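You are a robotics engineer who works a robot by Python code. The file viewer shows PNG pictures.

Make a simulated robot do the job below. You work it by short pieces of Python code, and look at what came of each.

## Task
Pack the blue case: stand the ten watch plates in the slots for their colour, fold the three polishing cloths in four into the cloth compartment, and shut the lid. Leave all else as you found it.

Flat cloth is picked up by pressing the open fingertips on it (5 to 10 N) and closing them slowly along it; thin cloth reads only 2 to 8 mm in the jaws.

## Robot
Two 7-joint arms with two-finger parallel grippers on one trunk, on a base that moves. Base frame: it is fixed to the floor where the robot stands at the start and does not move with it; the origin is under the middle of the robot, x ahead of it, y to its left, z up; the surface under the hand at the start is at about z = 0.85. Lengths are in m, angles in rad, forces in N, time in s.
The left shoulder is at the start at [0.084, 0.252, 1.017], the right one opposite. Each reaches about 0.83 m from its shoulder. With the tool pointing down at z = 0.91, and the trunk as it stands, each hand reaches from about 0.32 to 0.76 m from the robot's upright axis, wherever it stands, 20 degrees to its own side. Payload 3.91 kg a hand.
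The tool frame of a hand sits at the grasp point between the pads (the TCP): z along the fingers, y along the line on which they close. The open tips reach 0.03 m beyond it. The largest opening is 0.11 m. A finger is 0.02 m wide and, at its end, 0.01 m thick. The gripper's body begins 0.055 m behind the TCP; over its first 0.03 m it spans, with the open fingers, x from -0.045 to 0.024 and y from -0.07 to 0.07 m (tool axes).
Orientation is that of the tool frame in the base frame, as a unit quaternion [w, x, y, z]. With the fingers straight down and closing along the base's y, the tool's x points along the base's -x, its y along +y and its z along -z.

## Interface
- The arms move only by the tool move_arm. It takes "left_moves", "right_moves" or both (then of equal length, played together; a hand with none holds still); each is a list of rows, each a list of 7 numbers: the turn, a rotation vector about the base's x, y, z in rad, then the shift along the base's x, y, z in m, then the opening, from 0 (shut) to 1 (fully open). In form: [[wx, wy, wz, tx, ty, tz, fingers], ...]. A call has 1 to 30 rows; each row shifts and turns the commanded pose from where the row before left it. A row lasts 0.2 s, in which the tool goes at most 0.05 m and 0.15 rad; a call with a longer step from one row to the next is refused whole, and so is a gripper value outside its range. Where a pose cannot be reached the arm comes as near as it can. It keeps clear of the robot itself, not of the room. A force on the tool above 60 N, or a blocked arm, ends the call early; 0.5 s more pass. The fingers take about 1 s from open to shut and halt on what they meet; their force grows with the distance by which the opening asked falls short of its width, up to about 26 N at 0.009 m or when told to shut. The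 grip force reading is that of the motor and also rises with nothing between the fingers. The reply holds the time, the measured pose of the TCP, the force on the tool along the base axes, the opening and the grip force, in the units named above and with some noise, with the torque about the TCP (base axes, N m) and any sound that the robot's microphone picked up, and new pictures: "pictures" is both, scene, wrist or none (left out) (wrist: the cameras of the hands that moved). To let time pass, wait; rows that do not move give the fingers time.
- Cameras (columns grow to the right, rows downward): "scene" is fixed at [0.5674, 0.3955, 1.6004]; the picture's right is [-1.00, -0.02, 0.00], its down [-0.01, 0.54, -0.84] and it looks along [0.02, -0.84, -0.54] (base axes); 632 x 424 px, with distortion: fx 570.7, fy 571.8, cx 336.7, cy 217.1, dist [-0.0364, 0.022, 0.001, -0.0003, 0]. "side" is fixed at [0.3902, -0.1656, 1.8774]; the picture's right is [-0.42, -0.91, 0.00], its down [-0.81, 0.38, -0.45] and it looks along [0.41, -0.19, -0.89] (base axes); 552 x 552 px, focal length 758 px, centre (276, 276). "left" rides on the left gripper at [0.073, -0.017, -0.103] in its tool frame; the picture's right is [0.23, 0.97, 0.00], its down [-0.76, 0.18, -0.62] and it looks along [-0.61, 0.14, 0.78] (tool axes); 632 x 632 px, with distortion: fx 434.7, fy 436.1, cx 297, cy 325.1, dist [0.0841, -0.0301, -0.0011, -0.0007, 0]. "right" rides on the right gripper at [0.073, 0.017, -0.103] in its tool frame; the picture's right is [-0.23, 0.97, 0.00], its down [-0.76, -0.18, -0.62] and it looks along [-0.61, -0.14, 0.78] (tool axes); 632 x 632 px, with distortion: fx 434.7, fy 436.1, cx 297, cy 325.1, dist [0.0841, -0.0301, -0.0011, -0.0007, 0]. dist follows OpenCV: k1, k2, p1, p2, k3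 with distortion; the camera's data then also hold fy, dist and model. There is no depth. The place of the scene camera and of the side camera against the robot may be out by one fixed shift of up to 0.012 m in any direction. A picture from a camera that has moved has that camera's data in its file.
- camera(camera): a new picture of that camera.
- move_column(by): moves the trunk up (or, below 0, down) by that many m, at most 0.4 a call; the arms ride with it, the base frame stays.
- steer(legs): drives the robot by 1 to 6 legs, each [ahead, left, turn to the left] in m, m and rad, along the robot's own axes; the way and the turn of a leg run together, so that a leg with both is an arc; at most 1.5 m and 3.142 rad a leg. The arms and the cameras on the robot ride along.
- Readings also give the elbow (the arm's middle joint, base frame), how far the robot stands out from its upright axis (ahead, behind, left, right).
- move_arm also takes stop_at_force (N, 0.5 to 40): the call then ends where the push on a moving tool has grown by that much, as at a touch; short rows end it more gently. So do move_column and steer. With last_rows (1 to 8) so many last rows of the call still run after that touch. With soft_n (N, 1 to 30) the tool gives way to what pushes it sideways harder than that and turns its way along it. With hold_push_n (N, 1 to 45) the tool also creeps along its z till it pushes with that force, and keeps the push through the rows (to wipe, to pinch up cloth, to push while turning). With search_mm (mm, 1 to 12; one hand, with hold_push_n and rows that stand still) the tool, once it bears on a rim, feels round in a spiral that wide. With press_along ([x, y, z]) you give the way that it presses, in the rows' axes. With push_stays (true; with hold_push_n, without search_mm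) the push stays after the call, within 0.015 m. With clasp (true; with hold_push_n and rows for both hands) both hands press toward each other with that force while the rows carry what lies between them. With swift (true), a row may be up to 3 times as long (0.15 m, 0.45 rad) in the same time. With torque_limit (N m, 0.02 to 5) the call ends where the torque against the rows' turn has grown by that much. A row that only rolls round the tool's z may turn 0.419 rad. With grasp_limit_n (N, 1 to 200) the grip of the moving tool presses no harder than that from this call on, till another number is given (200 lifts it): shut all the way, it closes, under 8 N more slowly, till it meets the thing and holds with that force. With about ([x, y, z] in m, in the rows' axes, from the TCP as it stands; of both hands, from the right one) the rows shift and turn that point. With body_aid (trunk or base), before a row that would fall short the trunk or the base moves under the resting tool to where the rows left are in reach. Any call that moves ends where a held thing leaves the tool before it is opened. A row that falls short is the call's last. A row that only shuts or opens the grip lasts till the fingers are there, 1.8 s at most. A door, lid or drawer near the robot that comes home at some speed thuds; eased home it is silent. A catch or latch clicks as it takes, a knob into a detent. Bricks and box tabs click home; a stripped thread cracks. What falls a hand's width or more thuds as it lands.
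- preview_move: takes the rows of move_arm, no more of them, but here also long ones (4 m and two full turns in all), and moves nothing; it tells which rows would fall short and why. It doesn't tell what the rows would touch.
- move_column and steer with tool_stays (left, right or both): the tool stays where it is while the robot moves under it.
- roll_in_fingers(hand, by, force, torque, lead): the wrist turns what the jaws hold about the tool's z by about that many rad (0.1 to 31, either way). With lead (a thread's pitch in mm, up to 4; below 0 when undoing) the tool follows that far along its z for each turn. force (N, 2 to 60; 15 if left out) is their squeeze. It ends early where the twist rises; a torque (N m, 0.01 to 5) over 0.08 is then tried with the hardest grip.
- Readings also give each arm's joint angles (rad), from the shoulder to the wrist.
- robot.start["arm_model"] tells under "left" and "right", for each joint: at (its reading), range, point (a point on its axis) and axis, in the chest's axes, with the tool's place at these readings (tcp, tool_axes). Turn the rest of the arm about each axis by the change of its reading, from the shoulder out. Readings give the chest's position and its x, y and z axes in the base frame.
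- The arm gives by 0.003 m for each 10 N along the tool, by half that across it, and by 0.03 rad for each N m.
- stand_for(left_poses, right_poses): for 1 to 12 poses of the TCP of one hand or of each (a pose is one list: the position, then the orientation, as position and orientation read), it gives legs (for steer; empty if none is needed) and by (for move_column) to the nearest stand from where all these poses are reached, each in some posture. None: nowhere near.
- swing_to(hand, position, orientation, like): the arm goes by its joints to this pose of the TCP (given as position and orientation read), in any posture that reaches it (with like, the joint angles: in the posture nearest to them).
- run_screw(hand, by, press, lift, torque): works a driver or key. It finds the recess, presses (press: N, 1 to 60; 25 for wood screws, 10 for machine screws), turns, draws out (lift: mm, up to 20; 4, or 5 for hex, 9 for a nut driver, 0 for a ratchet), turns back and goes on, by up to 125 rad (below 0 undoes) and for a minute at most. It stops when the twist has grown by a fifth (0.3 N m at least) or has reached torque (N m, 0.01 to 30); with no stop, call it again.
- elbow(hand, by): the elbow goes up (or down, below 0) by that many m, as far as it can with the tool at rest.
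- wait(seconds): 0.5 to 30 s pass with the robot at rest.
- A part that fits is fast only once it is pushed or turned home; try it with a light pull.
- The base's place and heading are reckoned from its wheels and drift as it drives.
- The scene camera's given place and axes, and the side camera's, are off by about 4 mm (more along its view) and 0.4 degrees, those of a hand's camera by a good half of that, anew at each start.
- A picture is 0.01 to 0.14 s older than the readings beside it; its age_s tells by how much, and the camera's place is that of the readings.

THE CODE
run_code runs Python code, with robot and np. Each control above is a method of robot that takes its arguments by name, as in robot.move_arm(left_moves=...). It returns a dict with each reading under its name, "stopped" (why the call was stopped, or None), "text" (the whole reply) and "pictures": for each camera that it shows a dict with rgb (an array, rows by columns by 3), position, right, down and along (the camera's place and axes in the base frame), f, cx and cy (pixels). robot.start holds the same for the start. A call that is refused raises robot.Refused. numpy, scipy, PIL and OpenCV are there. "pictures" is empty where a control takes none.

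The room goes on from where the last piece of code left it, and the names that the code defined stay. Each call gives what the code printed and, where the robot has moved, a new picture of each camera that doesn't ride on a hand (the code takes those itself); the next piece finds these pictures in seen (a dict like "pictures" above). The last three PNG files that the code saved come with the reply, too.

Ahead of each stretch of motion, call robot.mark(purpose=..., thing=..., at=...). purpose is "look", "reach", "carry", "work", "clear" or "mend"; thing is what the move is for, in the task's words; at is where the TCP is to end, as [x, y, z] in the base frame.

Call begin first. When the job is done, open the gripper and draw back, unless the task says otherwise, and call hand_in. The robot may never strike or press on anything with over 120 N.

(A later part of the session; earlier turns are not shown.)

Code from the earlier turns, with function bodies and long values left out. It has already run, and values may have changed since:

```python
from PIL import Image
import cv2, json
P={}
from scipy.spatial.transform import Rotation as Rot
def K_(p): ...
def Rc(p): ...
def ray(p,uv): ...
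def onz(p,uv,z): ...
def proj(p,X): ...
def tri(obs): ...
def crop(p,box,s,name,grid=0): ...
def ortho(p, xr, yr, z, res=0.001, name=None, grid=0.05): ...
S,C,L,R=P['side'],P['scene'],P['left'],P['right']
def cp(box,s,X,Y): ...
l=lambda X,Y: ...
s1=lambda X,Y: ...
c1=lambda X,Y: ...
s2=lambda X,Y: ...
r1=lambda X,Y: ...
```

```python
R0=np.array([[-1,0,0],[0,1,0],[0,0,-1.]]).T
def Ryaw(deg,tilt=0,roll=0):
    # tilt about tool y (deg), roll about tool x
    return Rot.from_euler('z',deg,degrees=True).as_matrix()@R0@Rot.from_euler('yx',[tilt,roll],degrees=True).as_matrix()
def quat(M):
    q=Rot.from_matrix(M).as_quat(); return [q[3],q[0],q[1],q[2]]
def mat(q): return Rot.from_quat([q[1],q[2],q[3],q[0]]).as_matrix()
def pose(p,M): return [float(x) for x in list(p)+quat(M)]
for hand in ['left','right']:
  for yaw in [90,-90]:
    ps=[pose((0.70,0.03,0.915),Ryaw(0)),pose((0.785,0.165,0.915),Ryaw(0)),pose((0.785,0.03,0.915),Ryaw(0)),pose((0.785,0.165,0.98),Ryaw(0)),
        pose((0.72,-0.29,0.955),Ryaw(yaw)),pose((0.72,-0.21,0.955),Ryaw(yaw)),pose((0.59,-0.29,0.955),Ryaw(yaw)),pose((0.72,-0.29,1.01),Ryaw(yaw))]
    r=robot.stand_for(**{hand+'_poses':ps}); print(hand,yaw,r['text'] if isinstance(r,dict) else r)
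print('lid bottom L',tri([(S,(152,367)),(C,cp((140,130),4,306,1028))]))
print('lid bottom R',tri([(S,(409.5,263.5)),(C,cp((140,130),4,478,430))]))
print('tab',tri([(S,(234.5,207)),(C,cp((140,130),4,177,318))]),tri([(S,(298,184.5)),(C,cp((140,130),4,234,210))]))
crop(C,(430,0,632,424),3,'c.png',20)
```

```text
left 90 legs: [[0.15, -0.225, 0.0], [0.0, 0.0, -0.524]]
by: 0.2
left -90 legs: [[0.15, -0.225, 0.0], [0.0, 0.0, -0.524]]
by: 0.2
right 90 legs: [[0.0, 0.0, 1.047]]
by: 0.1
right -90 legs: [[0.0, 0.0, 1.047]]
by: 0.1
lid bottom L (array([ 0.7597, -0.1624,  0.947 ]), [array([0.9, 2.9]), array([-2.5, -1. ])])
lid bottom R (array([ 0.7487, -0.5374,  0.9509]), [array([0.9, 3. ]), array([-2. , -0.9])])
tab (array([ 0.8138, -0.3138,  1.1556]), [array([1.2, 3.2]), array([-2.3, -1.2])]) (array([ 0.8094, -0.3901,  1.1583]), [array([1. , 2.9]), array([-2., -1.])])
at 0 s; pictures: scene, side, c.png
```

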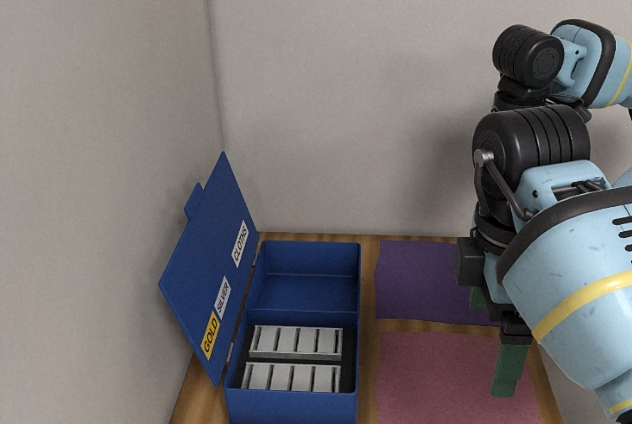

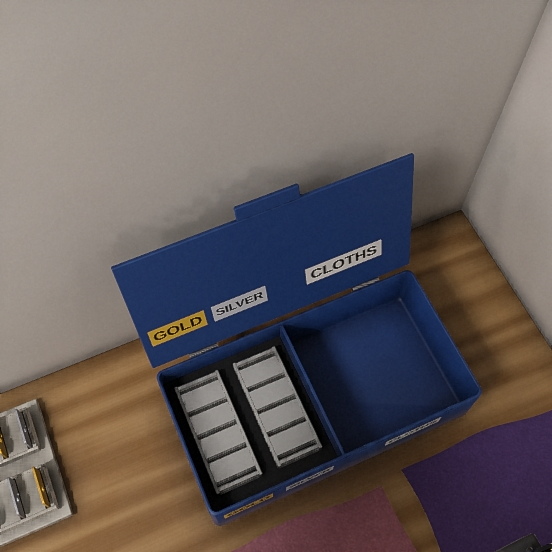

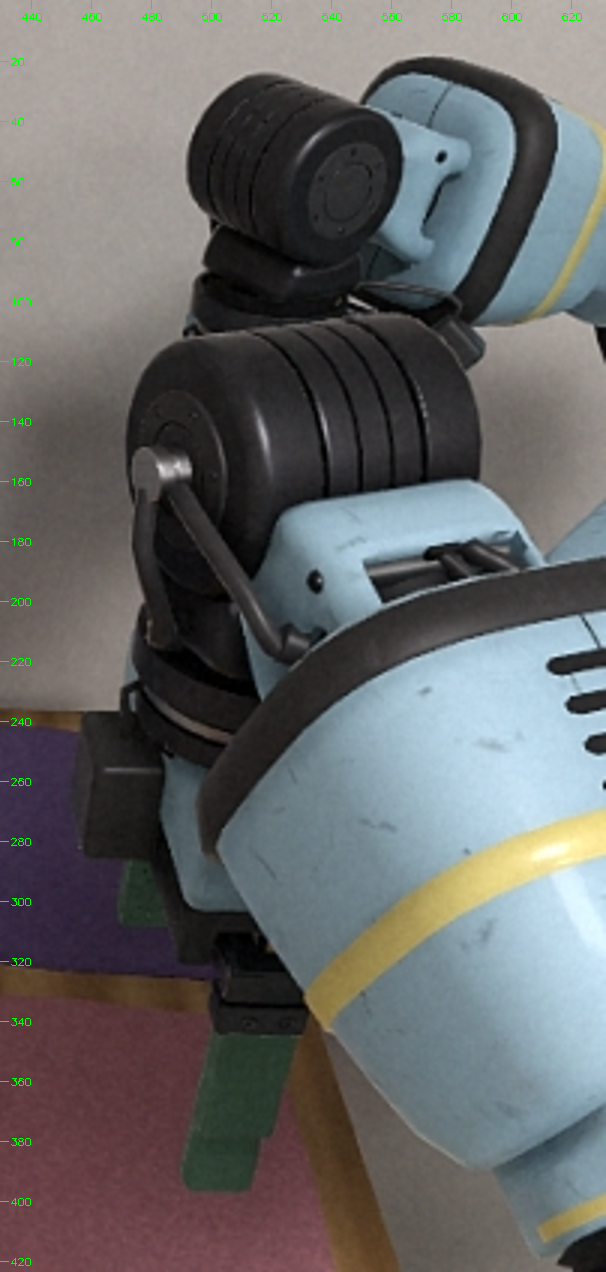

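```python
from scipy.optimize import least_squares
AM=robot.start['arm_model']
def fk(hand,q,cpos,cax):
    m=AM[hand]; Rm=np.eye(3); t=np.zeros(3); pts=[]
    for i in range(7):
        a=np.array(m['axis'][i]);a/=np.linalg.norm(a);p=np.array(m['point'][i])
        pts.append(Rm@p+t)
        Ri=Rot.from_rotvec(a*(q[i]-m['at'][i])).as_matrix()
        t=Rm@(p-Ri@p)+t; Rm=Rm@Ri
    Cm=np.array(cax).T
    return Cm@(Rm@np.array(m['tcp'])+t)+cpos, Cm@Rm@np.array(m['tool_axes']).T, np.array(pts)@Cm.T+cpos
def ik(hand,p,M,q0,cpos,cax,w=0.01):
    lo,hi=np.array(AM[hand]['range']).T; lo=lo+.03;hi=hi-.03
    q0=np.clip(q0,lo+1e-3,hi-1e-3)
    def f(q):
        a,b,_=fk(hand,q,cpos,cax)
        return np.r_[(a-p)*10,Rot.from_matrix(b@M.T).as_rotvec()*2,w*(q-q0)]
    s=least_squares(f,q0,bounds=(lo,hi))
    return s.x,np.linalg.norm(s.fun[:3])/10,np.linalg.norm(s.fun[3:6])/2
st=robot.start
cp0=np.array(st['chest position']);ca0=np.array(st['chest axes'])
print(fk('right',st['right_joint angles'],cp0,ca0)[:2])
print(Ryaw(0,-15)[:,2],Ryaw(0,15)[:,2])
for th in [40,50,60]:
    Z=Rot.from_euler('z',th,degrees=True).as_matrix()
    cpos=Z@cp0;cax=ca0@Z.T
    q=np.array(st['right_joint angles'])
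    print('turn',th)
    for p,y in [((0.62,0.03,1.03),0),((0.70,0.03,0.91),0),((0.785,0.165,0.91),0),((0.785,0.165,1.0),0),((0.68,-0.1,1.02),45),((0.72,-0.29,0.955),90),((0.59,-0.29,0.955),90),((0.59,-0.2,0.955),90)]:
        q,e1,e2=ik('right',np.array(p),Ryaw(y,-15) if Ryaw(0,-15)[0,2]>0 else Ryaw(y,15),q,cpos,cax)
        print(p,y,q.round(2),round(e1,4),round(e2,3),fk('right',q,cpos,cax)[2][3].round(2))
```

```text
(array([ 0.339 , -0.362 ,  1.1826]), array([[-1.    ,  0.0025,  0.0058],
       [ 0.0025,  1.    ,  0.0082],
       [-0.0058,  0.0082, -1.    ]]))
[ 0.2588  0.     -0.9659] [-0.2588  0.     -0.9659]
turn 40
(0.62, 0.03, 1.03) 0 [ 0.4   2.54  0.23  1.86  2.22 -1.15  1.16] 0.0 0.0 [ 0.41 -0.22  1.28]
(0.7, 0.03, 0.91) 0 [ 0.07  2.49  0.18  1.72  2.08 -0.91  1.13] 0.0 0.0 [ 0.48 -0.19  1.23]
(0.785, 0.165, 0.91) 0 [-0.75  2.54  1.39  0.94  1.52 -1.49  1.03] 0.0002 0.001 [ 0.55 -0.08  1.07]
(0.785, 0.165, 1.0) 0 [-0.69  2.54  1.57  0.92  1.43 -1.65  0.98] 0.0088 0.042 [ 0.55 -0.09  1.1 ]
(0.68, -0.1, 1.02) 45 [-0.56  1.69  1.7   1.74  1.66 -1.83  0.23] 0.0 0.0 [ 0.48 -0.35  1.05]
(0.72, -0.29, 0.955) 90 [-0.6   1.48  1.65  1.3   1.67 -1.89 -1.17] 0.0 0.0 [ 0.44 -0.4   1.02]
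(0.59, -0.29, 0.955) 90 [-0.56  1.14  1.73  1.85  1.8  -1.98 -0.92] 0.0 0.0 [ 0.35 -0.45  0.98]
(0.59, -0.2, 0.955) 90 [-0.58  1.27  1.68  1.99  1.85 -1.85 -0.66] 0.0 0.0 [ 0.39 -0.43  0.99]
turn 50
(0.62, 0.03, 1.03) 0 [ 0.7   2.37 -0.01  1.99  2.1  -1.26  1.23] 0.0 0.0 [ 0.43 -0.24  1.26]
(0.7, 0.03, 0.91) 0 [ 0.39  2.24 -0.06  1.87  1.89 -1.02  1.21] 0.0 0.0 [ 0.5  -0.21  1.21]
(0.785, 0.165, 0.91) 0 [-0.22  2.49  0.32  1.22  2.19 -1.06  1.  ] 0.0 0.0 [ 0.54 -0.05  1.18]
(0.785, 0.165, 1.0) 0 [-0.13  2.53  0.36  1.09  2.24 -1.26  0.91] 0.0 0.0 [ 0.52 -0.06  1.2 ]
(0.68, -0.1, 1.02) 45 [ 1.06  2.33 -0.55  1.82  2.25 -1.18 -0.09] 0.0 0.0 [ 0.39 -0.31  1.22]
(0.72, -0.29, 0.955) 90 [ 1.38  2.13 -1.01  1.31  2.24 -1.49 -1.42] 0.0 0.0 [ 0.41 -0.36  1.14]
(0.59, -0.29, 0.955) 90 [ 1.58  2.5  -1.2   1.84  2.28 -1.38 -1.35] 0.0 0.0 [ 0.29 -0.39  1.17]
(0.59, -0.2, 0.955) 90 [ 1.49  2.45 -1.05  2.01  2.29 -1.26 -1.1 ] 0.0 0.0 [ 0.31 -0.38  1.18]
turn 60
(0.62, 0.03, 1.03) 0 [ 1.04  2.45 -0.4   2.08  2.1  -1.26  1.16] 0.0 0.0 [ 0.41 -0.23  1.25]
(0.7, 0.03, 0.91) 0 [ 0.84  2.22 -0.55  1.96  1.84 -1.03  1.18] 0.0 0.0 [ 0.49 -0.21  1.21]
(0.785, 0.165, 0.91) 0 [ 0.07  2.32  0.    1.4   2.14 -1.01  1.03] 0.0 0.0 [ 0.54 -0.05  1.2 ]
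(0.785, 0.165, 1.0) 0 [ 0.17  2.37  0.04  1.28  2.21 -1.21  0.93] 0.0 0.0 [ 0.52 -0.06  1.22]
(0.68, -0.1, 1.02) 45 [ 1.32  2.48 -0.88  1.84  2.25 -1.21 -0.18] 0.0 0.0 [ 0.38 -0.29  1.22]
(0.72, -0.29, 0.955) 90 [ 1.65  2.28 -1.26  1.25  2.18 -1.57 -1.5 ] 0.0 0.0 [ 0.41 -0.33  1.12]
(0.59, -0.29, 0.955) 90 [ 2.27  2.54 -1.18  1.77  1.85 -1.94 -1.2 ] 0.0 0.0 [ 0.32 -0.38  1.  ]
(0.59, -0.2, 0.955) 90 [ 2.27  2.46 -1.19  1.98  1.91 -1.85 -0.91] 0.0 0.0 [ 0.34 -0.38  1.01]
at 0 s; pictures: none, as the robot has not moved
```

```python
robot.mark(purpose='reach',thing='watch plates',at=[0.48,0.11,1.18])
r=robot.steer(legs=[[0,0,1.047]])
print(r['text'])
last=r
for c in ['left','right']:
    P[c]=robot.camera(camera=c)['pictures'][c]
Image.fromarray(P['left']['rgb']).save('l.png');Image.fromarray(P['right']['rgb']).save('r.png')
P1=dict(P)
```

```text
time: 3.1
left_position: [0.24, 0.3603, 1.2093]
left_orientation: [-0.001, -0.493, 0.87, -0.004]
left_contact_force: [0.0, 0.0, 0.0]
left_wrist_torque: [0.0, 0.0, 0.0]
left_finger_gap: 0.1101
left_grip_force: 0.0
left_joint angles: [2.944, 0.019, -1.454, 1.052, 2.238, -2.011, 1.241]
left_elbow: [-0.0292, 0.394, 1.2511]
right_position: [0.4851, 0.1024, 1.1829]
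right_orientation: [0.001, -0.49, 0.872, 0.004]
right_contact_force: [0.0, -0.1, 0.0]
right_wrist_torque: [0.01, 0.01, 0.0]
right_finger_gap: 0.1101
right_grip_force: 0.2
right_joint angles: [0.784, 2.391, 0.387, 1.777, 2.532, -1.826, 0.442]
right_elbow: [0.4381, -0.186, 1.269]
trunk travel left (down, up): [-0.277, 0.237]
robot x, y, heading: [-0.0002, 0.0012, 1.024]
stands out: [0.48, 0.32, 0.31, 0.55]
chest position: [0.0352, 0.0579, 1.0287]
chest axes: [[0.4252, 0.7026, -0.5706], [-0.8555, 0.5178, 0.0001], [0.2955, 0.4881, 0.8212]]
at 3 s; pictures: scene, side, l.png, r.png
```

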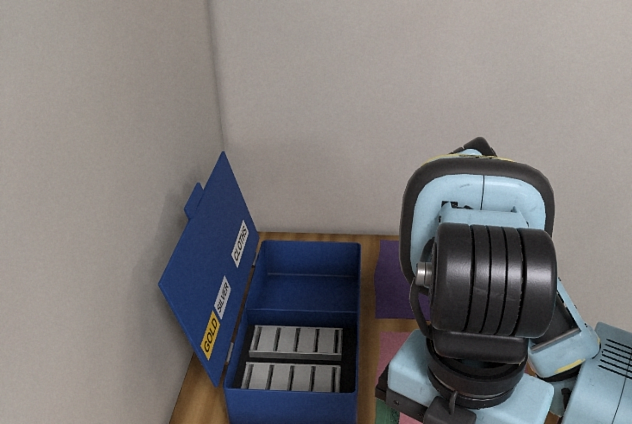

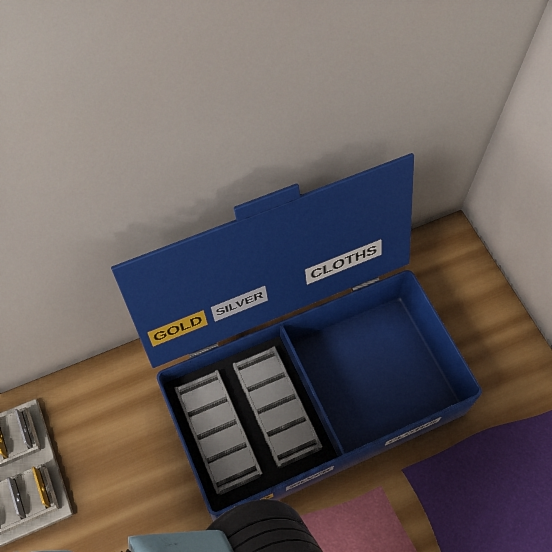

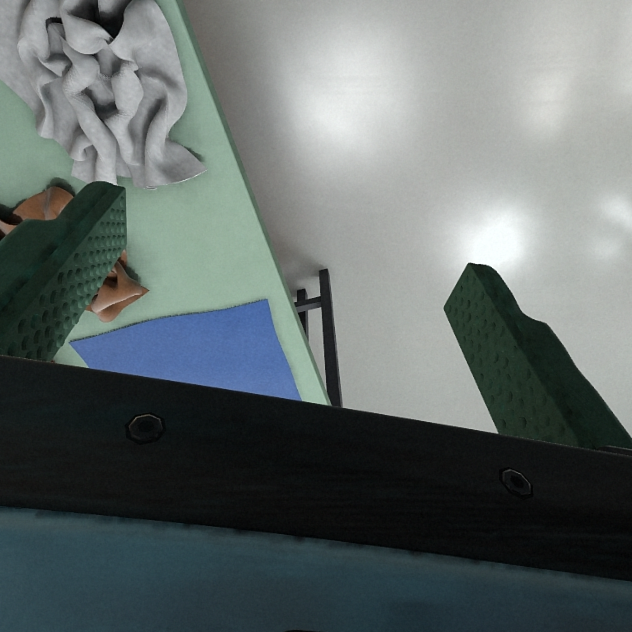

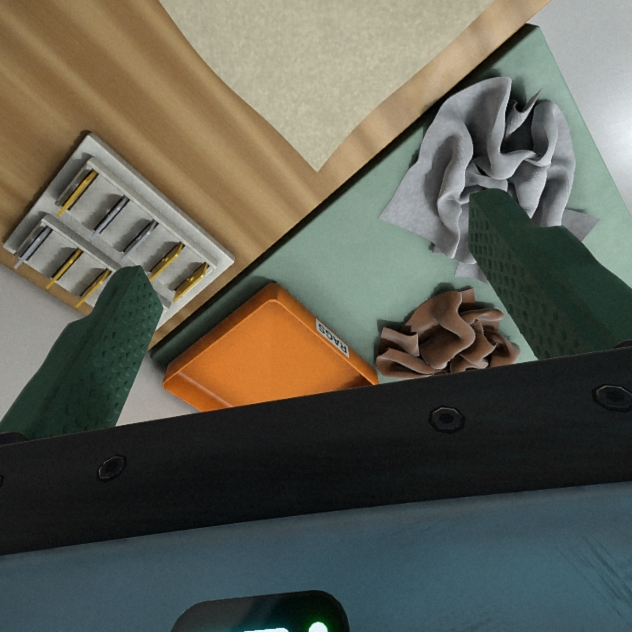

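```python
from scipy.spatial.transform import Slerp
from scipy.interpolate import PchipInterpolator
G={'left':1.0,'right':1.0}
LOG=[]
def cur(hand):
    return np.array(last[hand+'_position']),mat(last[hand+'_orientation'])
def dense(p0,M0,g0,wps,blend=0.03):
    # polyline with rounded corners; returns dense samples
    Ps=[np.array(p0,float)]+[np.array(w[0],float) for w in wps]
    Ms=[M0]+[w[1] for w in wps]; gs=[g0]+[w[2] for w in wps]
    N=60; n=len(wps)
    u=np.linspace(0,n,n*N+1)
    pp=np.array([np.interp(u,np.arange(n+1),np.array(Ps)[:,k]) for k in range(3)]).T
    rr=Slerp(np.arange(n+1),Rot.from_matrix(np.array(Ms)))(u)
    gg=np.interp(u,np.arange(n+1),gs)
    if blend>0:
        for i in range(1,n):
            la=np.linalg.norm(Ps[i]-Ps[i-1]);lb=np.linalg.norm(Ps[i+1]-Ps[i])
            if min(la,lb)<1e-4: continue
            b=min(blend,la*.45,lb*.45); ia=int(round(i*N-N*b/la)); ib=int(round(i*N+N*b/lb))
            if ia>=i*N or ib<=i*N: continue
            A,B=pp[ia].copy(),pp[ib].copy()
            t=np.r_[np.linspace(0,.5,i*N-ia+1)[:-1],np.linspace(.5,1,ib-i*N+1)][:,None]
            pp[ia:ib+1]=(1-t)**2*A+2*t*(1-t)*Ps[i]+t**2*B
    return pp,rr,gg
def cost(pp,rr,v,w):
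    return np.maximum(np.linalg.norm(np.diff(pp,axis=0),axis=1)/v,(rr[1:]*rr[:-1].inv()).magnitude()/w)+1e-6
def ease(n):
    if n<=2: return np.arange(1,n+1)/n
    s=np.ones(n); s[0]=s[-1]=.5
    return np.cumsum(s)/s.sum()
def torows(pp,rr,gg,idx):
    rows=[];pl=pp[0];rl=rr[0]; ar=np.arange(len(pp)); sl=Slerp(ar,rr)
    for i in idx:
        i=min(i,len(pp)-1)
        p=np.array([np.interp(i,ar,pp[:,k]) for k in range(3)]); r_=sl(i); g=np.interp(i,ar,gg)
        rows.append([float(x) for x in list((r_*rl.inv()).as_rotvec())+list(p-pl)+[np.clip(g,0,1)]]);pl=p;rl=r_
    return rows
def mkrows(hand,wps,v=0.042,w=0.135,blend=0.03,start=None):
    p0,M0=cur(hand) if start is None else start
    pp,rr,gg=dense(p0,M0,G[hand],wps,blend)
    c=np.r_[0,np.cumsum(cost(pp,rr,v,w))]
    n=int(np.ceil(c[-1])); n=max(n+(1 if n>=2 else 0),1)
    return torows(pp,rr,gg,np.interp(ease(n)*c[-1],c,np.arange(len(c))))
def show(r,hands=('right',)):
    s='t=%.1f stop=%s'%(r['time'],r['stopped'])
    for h in hands:
        s+=' | %s p=%s F=%s T=%s gap=%.4f gf=%.1f'%(h[0],r[h+'_position'],r[h+'_contact_force'],r[h+'_wrist_torque'],r[h+'_finger_gap'],r[h+'_grip_force'])
    ex=[l_ for l_ in r['text'].split('\n') if not any(l_.startswith(k) for k in ('time','left_','right_','trunk','robot x','stands','chest'))]
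    print(s,*ex)
def run(hand,rows,quiet=False,**kw):
    global last
    for i in range(0,len(rows),30):
        r=robot.move_arm(**{hand+'_moves':rows[i:i+30]},**kw); last=r; G[hand]=rows[i:i+30][-1][6]; LOG.append(r)
        if r['stopped']: break
    if not quiet or r['stopped']: show(r,(hand,))
    return r
def go(hand,wps,v=0.042,w=0.135,blend=0.03,hold=0,**kw):
    rows=mkrows(hand,wps,v,w,blend)
    rows+= [[0,0,0,0,0,0,rows[-1][6]]]*hold
    return run(hand,rows,**kw)
def prev(hand,wps,**kw):
    rows=mkrows(hand,wps,**kw); print(len(rows),robot.preview_move(**{hand+'_moves':rows[:30]})['text'])
def snap(c,name=None):
    p=robot.camera(camera=c)['pictures'][c]
    if c in('left','right'): p['tcp']=cur(c)
    if name: Image.fromarray(p['rgb']).save(name)
    return p
TILT=-15
Ms=Ryaw(0,TILT)
prev('right',[((0.68,0.05,1.0),Ms,0.5),((0.70,0.03,0.91),Ms,0.15)])
prev('right',[((0.68,0.05,1.0),Ms,0.5),((0.785,0.165,0.91),Ms,0.15)])
prev('right',[((0.68,0.05,1.0),Ms,0.5),((0.66,-0.2,1.0),Ryaw(90,TILT),0.15),((0.72,-0.29,0.955),Ryaw(90,TILT),0.15)])
prev('right',[((0.68,0.05,1.0),Ms,0.5),((0.66,-0.2,1.0),Ryaw(90,TILT),0.15),((0.59,-0.29,0.955),Ryaw(90,TILT),0.15)])
robot.mark(purpose='reach',thing='gold watch plate',at=[0.70,0.03,0.91])
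go('right',[((0.67,0.05,1.0),Ms,0.55)])
print(last['right_orientation'],quat(Ms),last['right_joint angles'],last['right_elbow'])
A1=snap('right','r.png')
```

```text
12 every row is in reach
14 every row is in reach
24 every row is in reach
24 every row is in reach
t=5.4 stop=None | r p=[0.6699, 0.0501, 0.9992] F=[0.1, -0.3, -0.1] T=[0.03, 0.02, 0.02] gap=0.0602 gf=0.2 right joints allow a turn about the tool's z of: [1.92, -4.189]
[0.13, -0.002, 0.992, 0.002] [np.float64(0.13052619222005157), np.float64(0.0), np.float64(0.9914448613738104), np.float64(0.0)] [0.899, 2.211, -0.276, 1.939, 1.927, -1.326, 1.208] [0.4769, -0.2222, 1.2099]
at 5 s; pictures: scene, side, r.png
```

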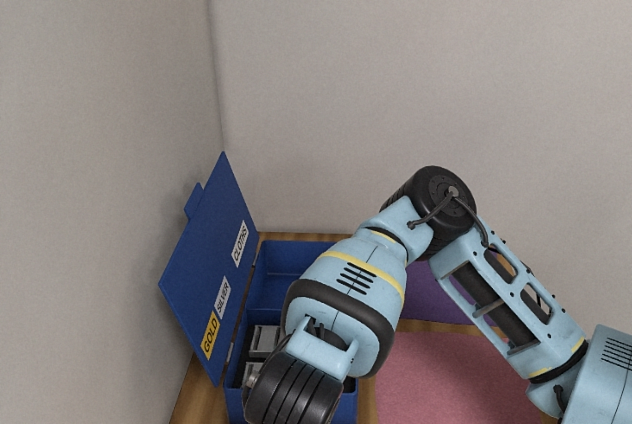

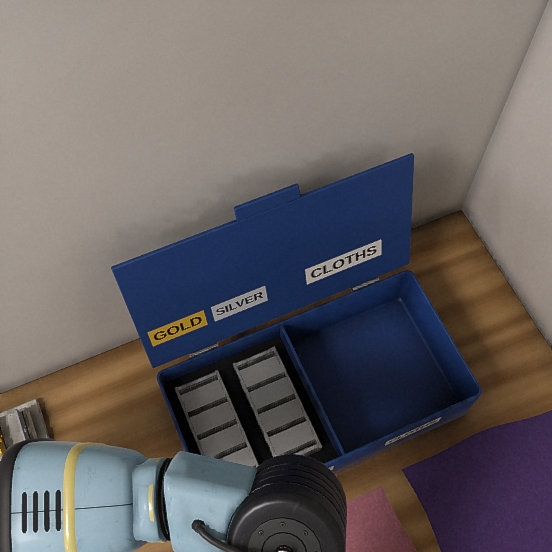

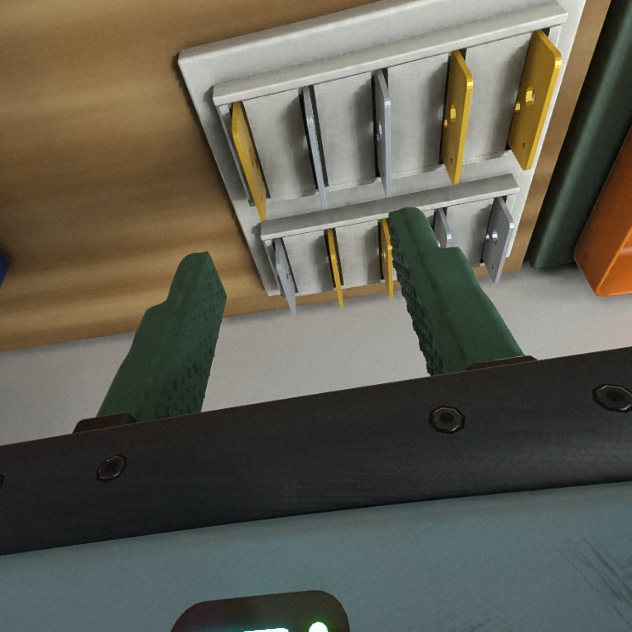

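```python
crop(A1,(170,30,400,330),4,'a.png',20)
crop(A1,(370,0,600,310),4,'b.png',20)
crop(P1['right'],(0,120,240,320),5,'c.png',20)
```

```text
at 5 s; pictures: a.png, b.png, c.png
```

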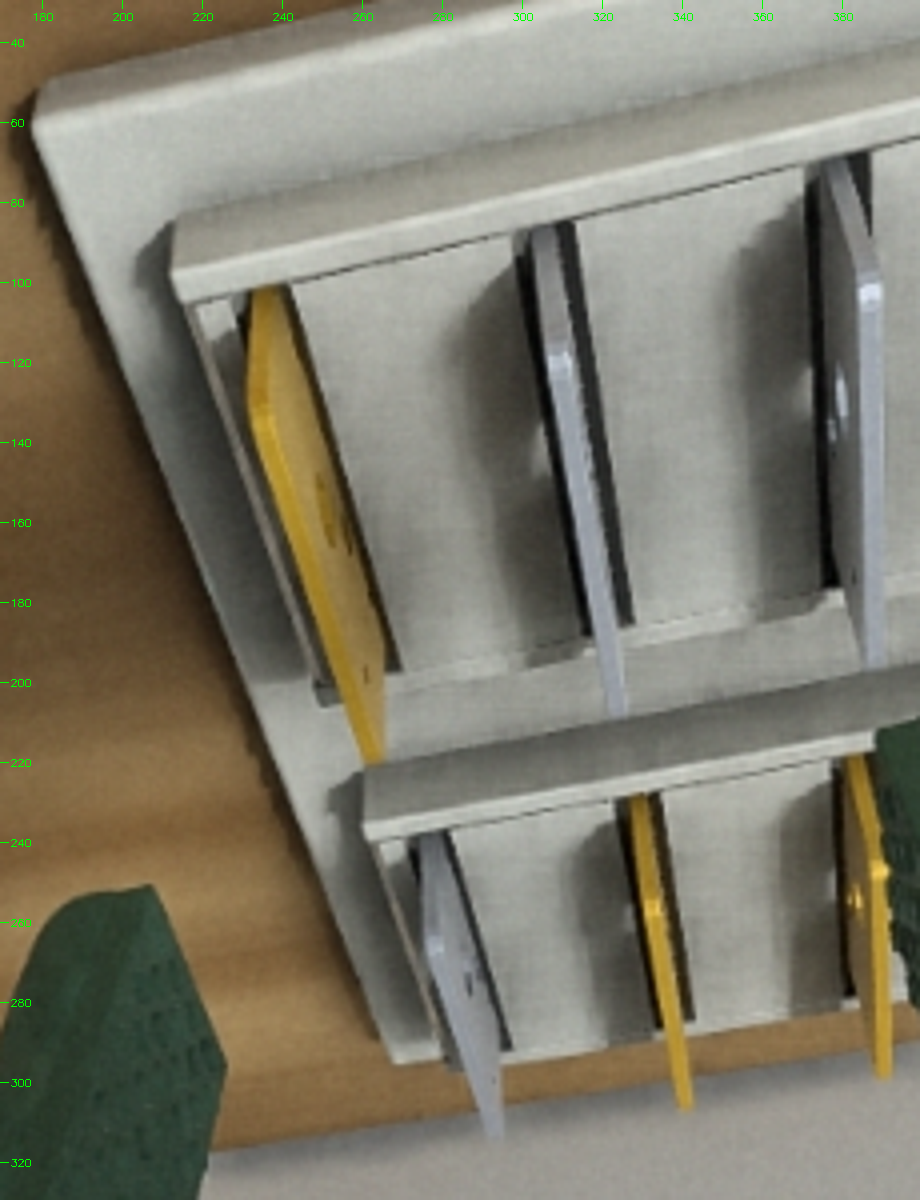

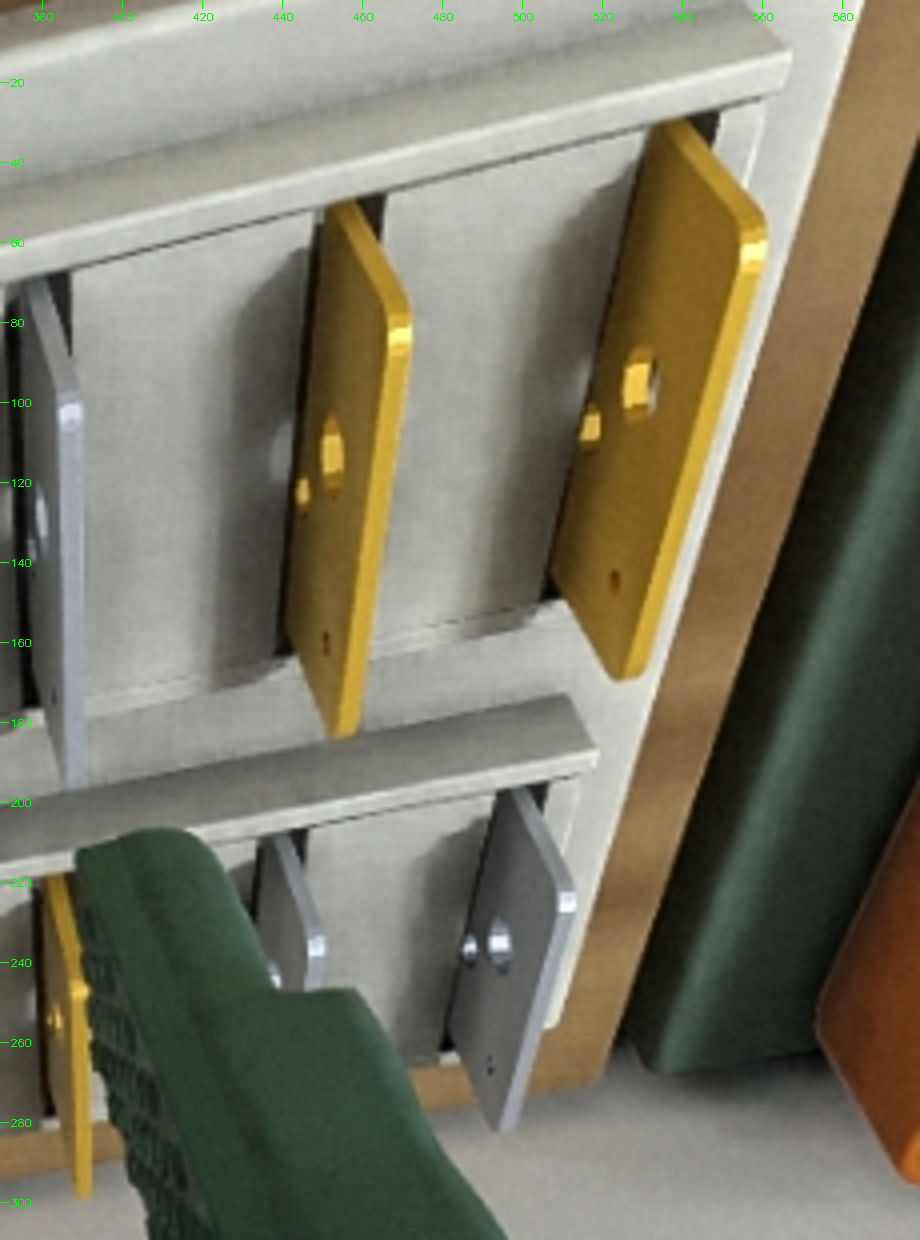

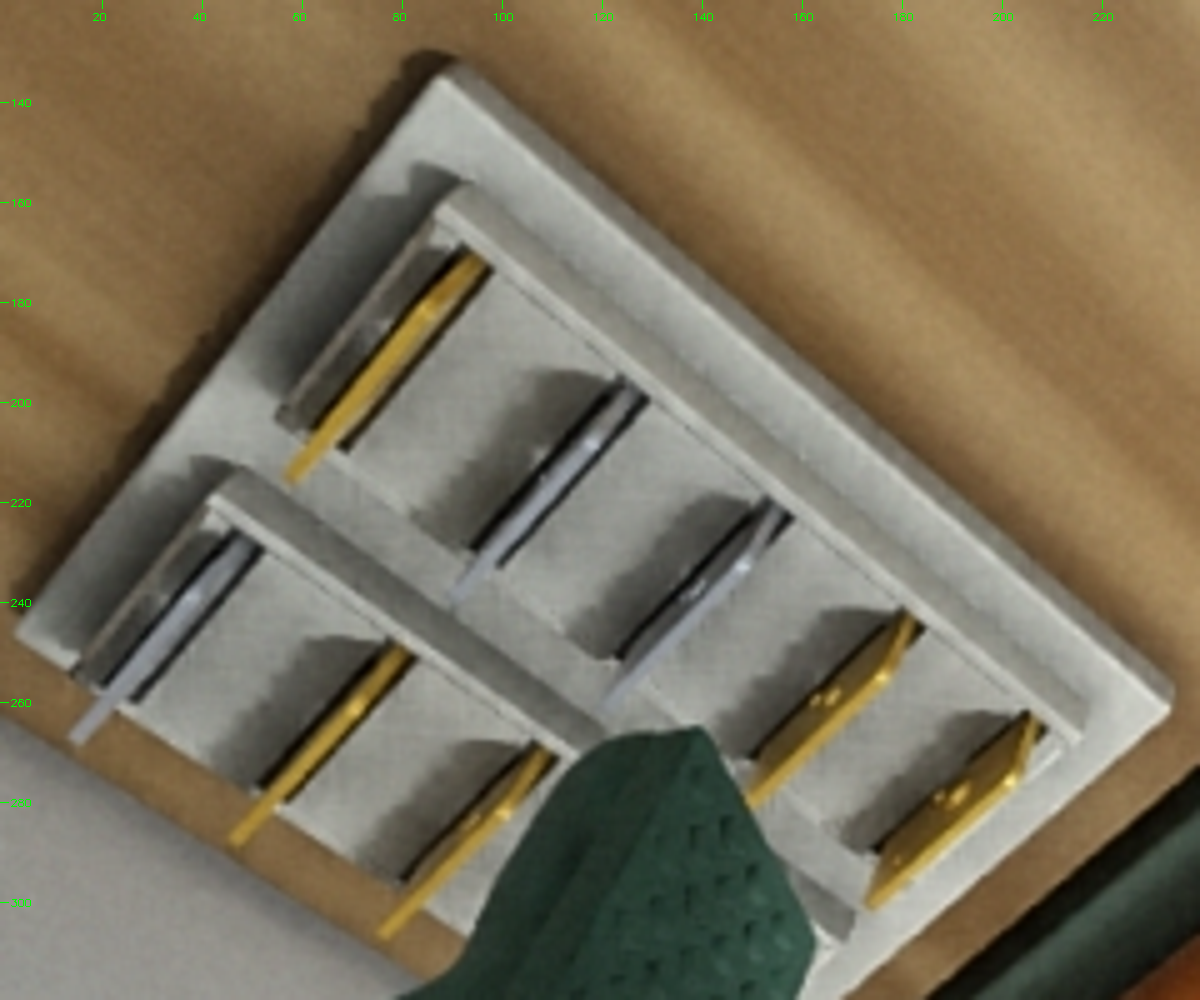

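```python
a=lambda X,Y:(A1,cp((170,30),4,X,Y))
b=lambda X,Y:(A1,cp((370,0),4,X,Y))
c=lambda X,Y:(P1['right'],cp((0,120),5,X,Y))
for n,o in [('n0 near',[a(261,412),c(427,307)]),('n0 far',[a(374,764),c(290,482)]),
 ('n1 near',[a(559,360),c(592,442)]),('n1 far',[a(618,716),c(452,607)]),
 ('n2 near',[a(870,292),c(743,565)]),
 ('n3 near',[b(400,337),c(886,678)]),
 ('n4 near',[b(754,251),c(1012,779)]),('n4 far',[b(626,678),c(871,908)]),
 ('f0 near',[a(434,943),c(190,598)]),('f0 far',[a(494,1138),c(75,742)]),
 ('f1 near',[a(653,907),c(358,712)]),('f1 far',[a(685,1109),c(235,843)]),
 ('f2 near',[a(879,872),c(504,812)]),('f2 far',[a(884,1077),c(383,937)]),
 ('slot n0 nearL',[a(291,284),c(494,268)]),('slot n0 farL',[a(402,670),c(345,453)]),
 ('slot n1 nearL',[a(575,220),c(650,398)]),('slot n1 farL',[a(634,622),c(501,570)]),('slot n1 farR',[a(584,634),c(470,548)]),
 ('slot n2 nearL',[a(871,150),c(795,517)]),('slot n4 nearL',[b(720,110),c(1047,730)]),('slot n4 farR',[b(540,600),c(872,850)]),
 ('slot f1 farL',[a(694,1019),c(288,803)]),('slot f1 nearL',[a(660,791),c(417,656)]),
 ('comb corner',[a(171,272),c(436,208)]),('comb corner L',[b(790,55),c(1083,735)]),('comb foot',[a(175,220),c(468,182)]),
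 ('base',[a(33,128),c(440,77)]),('base foot',[a(38,90),c(458,60)])]:
    print(n,*tri(o))
```

```text
n0 near [0.6882 0.0217 0.8637] [array([0. , 0.1]), array([ 0. , -0.1])]
n0 far [0.7346 0.022  0.8748] [array([-1.7, -2.8]), array([-0.5,  1.8])]
n1 near [0.7102 0.0586 0.8295] [array([-0.7,  1.2]), array([ 0.7, -0. ])]
n1 far [0.7398 0.0576 0.8702] [array([-2.3, -1.7]), array([0.3, 1.6])]
n2 near [0.6644 0.0898 0.9113] [array([-5.6, -3.7]), array([0.6, 2.8])]
n3 near [0.6637 0.1203 0.9142] [array([-2.2, -5.6]), array([-0.7,  2. ])]
n4 near [0.6651 0.151  0.9133] [array([-1.1, -5.8]), array([-0.9,  1.7])]
n4 far [0.7074 0.1485 0.9161] [array([ 0.4, -1.6]), array([-0.5,  0.3])]
f0 near [0.7707 0.021  0.8768] [array([-2.5, -1.9]), array([0.3, 2. ])]
f0 far [0.807  0.0216 0.8901] [array([-2.9, -1.2]), array([1.1, 2.1])]
f1 near [0.7581 0.0569 0.8922] [array([-3.5, -0.8]), array([1.3, 1.9])]
f1 far [0.8    0.0551 0.8978] [array([-3.5, -0.3]), array([1.7, 1.7])]
f2 near [0.7356 0.0866 0.9187] [array([-3.8,  1.6]), array([2.1, 0.8])]
f2 far [0.7925 0.0869 0.9058] [array([-3.4,  0.9]), array([2., 1.])]
slot n0 nearL [0.6873 0.0255 0.8365] [array([-0.3,  1.1]), array([ 0.6, -0.1])]
slot n0 farL [0.7477 0.024  0.8368] [array([-1. , -2.4]), array([-0.7,  1.3])]
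slot n1 nearL [0.6917 0.0631 0.8307] [array([-3.1,  2.5]), array([2. , 0.7])]
slot n1 farL [0.7672 0.0617 0.8108] [array([-1.9, -2.2]), array([-0.1,  1.7])]
slot n1 farR [0.7583 0.0534 0.8235] [array([-1.4, -2.3]), array([-0.4,  1.5])]
slot n2 nearL [0.6681 0.0951 0.8781] [array([-6. , -2.2]), array([1.2, 2.7])]
slot n4 nearL [0.6623 0.1543 0.8938] [array([-1.8, -4.7]), array([-0.5,  1.6])]
slot n4 farR [0.7051 0.1436 0.9025] [array([ 0.2, -1.8]), array([-0.6,  0.4])]
slot f1 farL [0.8024 0.0586 0.8765] [array([-3.8, -0.3]), array([1.9, 1.9])]
slot f1 nearL [0.7577 0.06   0.8675] [array([-4.6, -1.2]), array([1.6, 2.6])]
comb corner [0.6764 0.0133 0.8504] [array([-0.6,  2.3]), array([ 1.2, -0.3])]
comb corner L [0.6613 0.1619 0.8886] [array([-2.2, -5.8]), array([-0.6,  2. ])]
comb foot [0.6761 0.0135 0.8362] [array([-0.2,  0.7]), array([ 0.3, -0.1])]
base [0.662  0.0003 0.8363] [array([-0.2,  0.9]), array([ 0.4, -0.1])]
base foot [0.6618 0.0001 0.8262] [array([-0.3,  0.9]), array([ 0.4, -0.1])]
at 5 s; pictures: none, as the robot has not moved
```

```python
def adj(p,d):
    q=dict(p); Rm=Rot.from_rotvec(d[3:6]).as_matrix()
    q['position']=p['position']+d[:3]
    for k in('right','down','along'): q[k]=Rm@p[k]
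    return q
def ba(obs,par0,model,sig,psig=None,pix=0.7,verbose=True):
    # obs: list of (key,(pic,uv)); sig: id(pic)->(m,rad)
    names=list(par0); pics={id(o[1][0]):o[1][0] for o in obs}; ids=list(pics)
    x0=np.r_[[par0[n] for n in names],np.zeros(6*len(ids))]
    def un(x): return dict(zip(names,x)),{i:adj(pics[i],x[len(names)+6*k:len(names)+6*k+6]) for k,i in enumerate(ids)}
    def f(x):
        pr,cs=un(x); res=[]
        for i in ids:
            oo=[o for o in obs if id(o[1][0])==i]
            res+=list(((proj(cs[i],[model(pr,o[0]) for o in oo])-np.array([o[1][1] for o in oo]))/pix).ravel())
        for k,i in enumerate(ids):
            d=x[len(names)+6*k:len(names)+6*k+6]; res+=list(d[:3]/sig[i][0])+list(d[3:]/sig[i][1])
        for n,s_ in (psig or {}).items(): res.append((pr[n]-par0[n])/s_)
        return np.array(res)
    s=least_squares(f,x0,x_scale=1e-3,loss='soft_l1',f_scale=2)
    pr,cs=un(s.x); sd=np.sqrt(np.diag(np.linalg.pinv(s.jac.T@s.jac)))
    if verbose:
        print({n:(round(float(pr[n]),4),round(float(sd[k]),4)) for k,n in enumerate(names)})
        for k,i in enumerate(ids):
            oo=[o for o in obs if id(o[1][0])==i]
            e=proj(cs[i],[model(pr,o[0]) for o in oo])-np.array([o[1][1] for o in oo])
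            print(pics[i]['position'],'corr',s.x[len(names)+6*k:len(names)+6*k+6],'rms',np.sqrt((e**2).mean()).round(2),'max',np.abs(e).max().round(1),oo[int(np.abs(e).max(1).argmax())][0])
    return pr,cs
def mrack(p,k):
    t,row,i=k[:3]
    u=row*p['dr']; v=i*p['pitch']
    if t=='pn': u+=-p['hw']+0.0008; z=p['zt']-0.0008
    if t=='pf': u+=p['hw']-0.0008; z=p['zt']-0.0008
    if t=='s': u+=k[3]*p['sl']; v+=k[4]*p['sw']; z=p['zc']
    if t=='c': u+=k[3]*p['cl']; v=2*p['pitch']+k[4]*p['cw']; z=p['zr']
    if t=='cf': u+=k[3]*p['cl']; v=2*p['pitch']+k[4]*p['cw']; z=p['zb']
    if t=='b': u=p['dr']/2+k[3]*p['bl']; v=2*p['pitch']+k[4]*p['bw']; z=p['zb']
    if t=='bf': u=p['dr']/2+k[3]*p['bl']; v=2*p['pitch']+k[4]*p['bw']; z=p['z0']
    cs_,sn=np.cos(p['yaw']),np.sin(p['yaw'])
    return [p['x']+cs_*u-sn*v,p['y']+sn*u+cs_*v,z]
obsR=[]
def add(k,*o):
    for x in o: obsR.append((k,x))
add(('pn',0,0),a(261,412),c(427,307),l(306,310),s1(260,708)); add(('pf',0,0),a(374,764),c(290,482),l(251,482),s1(200,493))
add(('pn',0,1),a(559,360),c(592,442),l(464,342),s1(105,780)); add(('pf',0,1),a(618,716),c(452,607),l(400,510),s1(50,560))
add(('pn',0,2),a(870,292),c(743,565),l(622,373));add(('pn',0,3),b(400,337),c(886,678),l(774,403));add(('pf',0,3),b(342,737),l(697,568))
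add(('pn',0,4),b(754,251),c(1012,779),l(926,433));add(('pf',0,4),b(626,678),c(871,908),l(840,594))
add(('pn',1,0),a(434,943),c(190,598),l(214,602),s1(150,345));add(('pf',1,0),a(494,1138),c(75,742),l(168,745),s1(97,148))
add(('pn',1,1),a(653,907),c(358,712),l(359,626));add(('pf',1,1),a(685,1109),c(235,843))
add(('pn',1,2),a(879,872),c(504,812),l(501,652));add(('pf',1,2),a(884,1077),c(383,937))
add(('pn',1,3),b(316,946),l(642,680));add(('pn',1,4),b(567,902),l(781,706));add(('pf',1,4),b(504,1130))
add(('s',0,0,-1,1),a(291,284),c(494,268));add(('s',0,0,1,1),a(402,670),c(345,453))
add(('s',0,1,-1,1),a(575,220),c(650,398));add(('s',0,1,-1,-1),a(512,235));add(('s',0,1,1,1),a(634,622),c(501,570));add(('s',0,1,1,-1),a(584,634),c(470,548))
add(('s',0,2,-1,1),a(871,150),c(795,517));add(('s',0,2,-1,-1),a(804,165));add(('s',0,2,1,-1),a(821,590))
add(('s',0,3,-1,1),b(387,191));add(('s',0,3,-1,-1),b(316,208));add(('s',0,3,1,-1),b(274,659))
add(('s',0,4,-1,1),b(720,110),c(1047,730));add(('s',0,4,-1,-1),b(646,127));add(('s',0,4,1,-1),b(540,600),c(872,850))
add(('s',1,1,1,1),a(694,1019),c(288,803));add(('s',1,1,-1,1),a(660,791),c(417,656));add(('s',1,0,1,1),a(512,1049));add(('s',1,4,-1,1),b(546,782));add(('s',1,4,1,-1),b(440,1052))
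add(('c',0,0,-1,-1),a(171,272),c(436,208),l(268,217),s1(335,730));add(('c',0,0,-1,1),b(790,55),c(1083,735),l(957,345));add(('cf',0,0,-1,-1),a(175,220),c(468,182),l(276,176))
add(('c',1,0,-1,-1),a(364,826),c(208,502),l(181,508),s1(224,372));add(('c',1,0,-1,1),b(598,752),l(816,622))
add(('b',0,0,-1,-1),a(33,128),c(440,77),l(224,108),s1(428,772));add(('bf',0,0,-1,-1),a(38,90),c(458,60));add(('b',0,0,1,-1),a(396,1064),c(12,632),l(72,668),s1(216,88));add(('b',0,0,-1,1),c(1172,712),l(1028,283))
par=dict(x=.7,y=.03,yaw=0,dr=.083,pitch=.033,hw=.025,zt=.9,sl=.027,sw=.003,zc=.873,cl=.03,cw=.075,zr=.874,zb=.86,bl=.085,bw=.09,z0=.85)
sg={id(A1):(.003,.006),id(P1['right']):(.004,.006),id(L):(.006,.01),id(S):(.01,.012)}
RK,csR=ba(obsR,par,mrack,sg,psig={'z0':0.005})
```

```text
{'x': (0.6982, 0.0031), 'y': (0.0249, 0.0025), 'yaw': (-0.0262, 0.0041), 'dr': (0.0839, 0.0008), 'pitch': (0.033, 0.0003), 'hw': (0.0249, 0.0003), 'zt': (0.8977, 0.0031), 'sl': (0.027, 0.0003), 'sw': (0.0035, 0.0001), 'zc': (0.8752, 0.0033), 'cl': (0.03, 0.0004), 'cw': (0.0755, 0.0007), 'zr': (0.8747, 0.0033), 'zb': (0.8611, 0.0034), 'bl': (0.0841, 0.0008), 'bw': (0.0884, 0.0009), 'z0': (0.8517, 0.0035)}
[0.5734 0.0664 1.0799] corr [-0.0002  0.0002 -0.0002 -0.0158 -0.0111  0.0011] rms 0.51 max 2.2 ('pn', 0, 0)
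[0.4334 0.048  1.2854] corr [ 0.0011  0.0018  0.0008 -0.0028 -0.0066  0.0037] rms 0.46 max 1.6 ('c', 1, 0, -1, -1)
[ 0.3602 -0.0358  1.3136] corr [-0.0017 -0.0055 -0.0043  0.0012 -0.0062 -0.0131] rms 0.38 max 1.3 ('c', 0, 0, -1, 1)
[ 0.3902 -0.1656  1.8774] corr [ 0.0006 -0.      0.0022  0.0004  0.0016 -0.0047] rms 0.53 max 1.3 ('pn', 0, 1)
at 5 s; pictures: none, as the robot has not moved
```

```python
def t2w(p,X):
    t,M=p['tcp']; return np.array(X,float).reshape(-1,3)@M.T+t
def draw(p,polys,box,s,name,col=(255,0,0)):
    im=Image.fromarray(p['rgb']).crop(box); a_=np.array(im.resize((im.width*s,im.height*s),Image.BICUBIC))
    for k,pl in enumerate(polys):
        cc=col
        if isinstance(pl,tuple): pl,cc=pl
        uv=(proj(p,pl)-box[:2]+.5)*s
        if len(uv)==1: cv2.drawMarker(a_,tuple(int(x) for x in uv[0]),cc,cv2.MARKER_CROSS,10,1)
        else: cv2.polylines(a_,[(uv*16).astype(np.int32)],True,cc,1,cv2.LINE_AA,4)
    Image.fromarray(a_).save(name)
def fingers(p,g):
    return [t2w(p,[[.01,s*g/2,.03],[-.01,s*g/2,.03],[-.01,s*g/2,-.02],[.01,s*g/2,-.02]]) for s in(1,-1)]
P1['right']['tcp']=(np.array([0.4851, 0.1024, 1.1829]),mat([0.001, -0.49, 0.872, 0.004]))
draw(A1,fingers(A1,.0602),(60,180,560,440),2,'a.png')
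draw(P1['right'],fingers(P1['right'],.1101),(0,160,632,460),2,'b.png')
t,M=A1['tcp']; print((A1['position']-t)@M, Rc(A1)@M)
```

```text
[ 0.0724  0.017  -0.1028] [[-0.2263  0.974   0.0019]
 [-0.7626 -0.1759 -0.6224]
 [-0.606  -0.1423  0.7827]]
at 5 s; pictures: a.png, b.png
```

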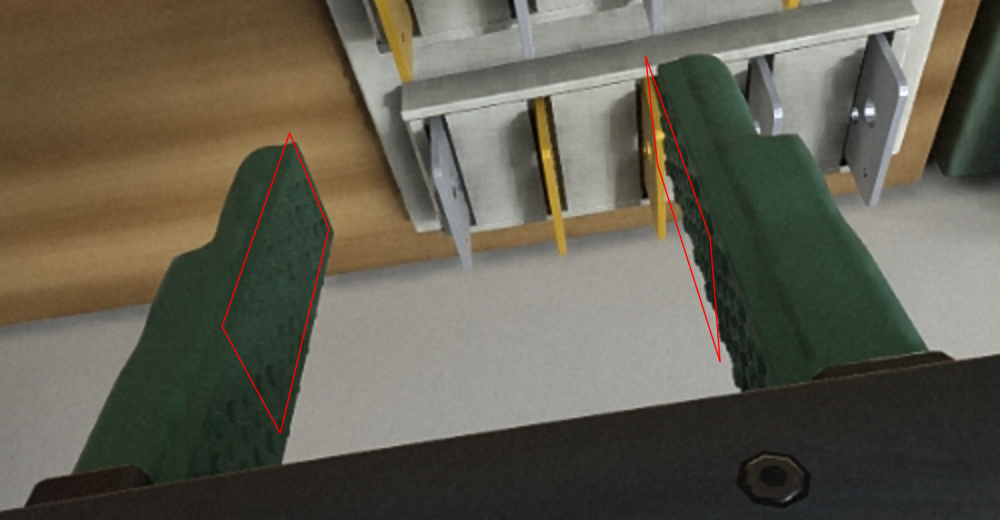

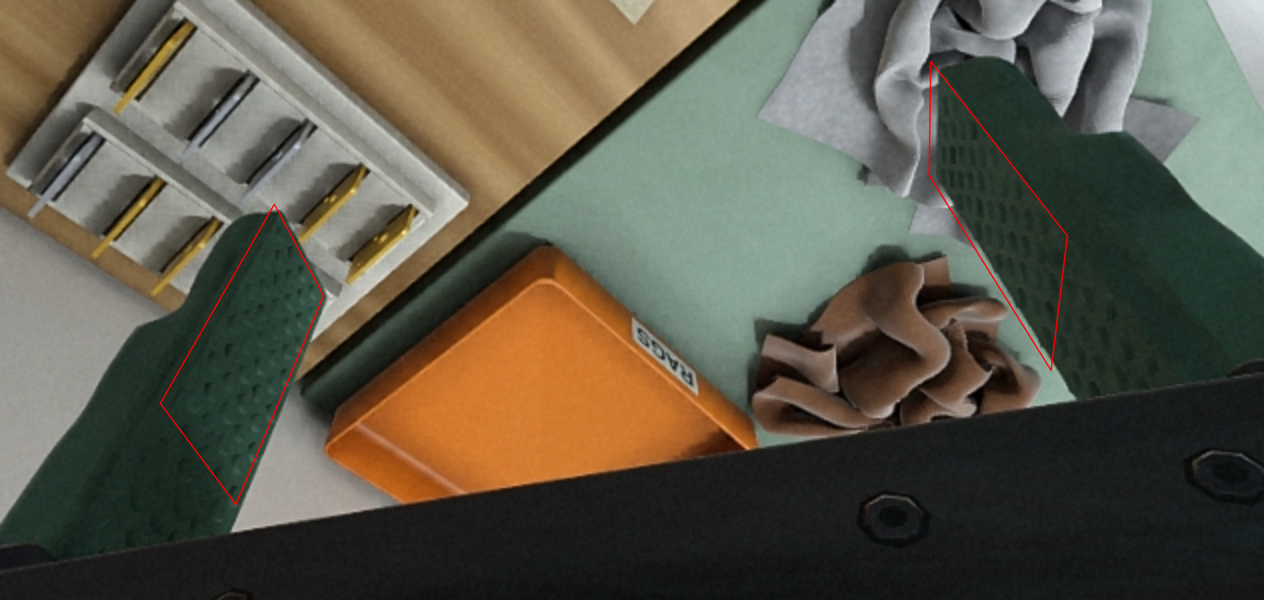

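```python
def told(p,pc,X):
    # point in corrected world -> the told frame of picture p
    X=np.array(X,float).reshape(-1,3)
    return ((X-pc['position'])@Rc(pc).T)@Rc(p)+p['position']
def plate_top(row,i,rk=None):
    rk=rk or RK
    return (np.array(mrack(rk,('pn',row,i)))+np.array(mrack(rk,('pf',row,i))))/2+[0,0,0.0008]
for row in(0,1):
    print(told(A1,csR[id(A1)],[plate_top(row,i) for i in range(5)]))
Ms=Ryaw(-1.5,TILT)
tp=told(A1,csR[id(A1)],plate_top(0,0))[0]
def tcp_for(top,M,depth=0.015): return top-[0,0,depth]-0.03*M[:,2]
g0=tcp_for(tp,Ms); print(g0)
go('right',[(g0+[0,0,0.03],Ms,0.17)],v=0.03)
A2=snap('right')
def rackpolys(p,pc,rk):
    out=[]
    for row in(0,1):
        for i in range(5):
            out.append(told(p,pc,[mrack(rk,('s',row,i,u,v)) for u,v in[(-1,-1),(-1,1),(1,1),(1,-1)]]))
            out.append((told(p,pc,[mrack(rk,('pn',row,i)),mrack(rk,('pf',row,i))]),(0,255,0)))
    return out
draw(A2,rackpolys(A1,csR[id(A1)],RK),(0,0,632,440),2,'a.png')
crop(A2,(200,60,480,360),4,'b.png',20)
```

```text
[[0.6964 0.0274 0.8959]
 [0.6973 0.0604 0.8964]
 [0.6982 0.0933 0.8969]
 [0.6991 0.1263 0.8974]
 [0.7    0.1593 0.898 ]]
[[0.7802 0.0251 0.8949]
 [0.7811 0.0581 0.8955]
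 [0.782  0.0911 0.896 ]
 [0.783  0.124  0.8965]
 [0.7839 0.157  0.897 ]]
[0.6886 0.0276 0.9099]
t=6.6 stop=None | r p=[0.6889, 0.0275, 0.9395] F=[0.0, -0.2, -0.2] T=[0.02, 0.0, 0.01] gap=0.0189 gf=0.1 right joints allow a turn about the tool's z of: [1.92, -4.189]
at 7 s; pictures: scene, side, a.png, b.png
```

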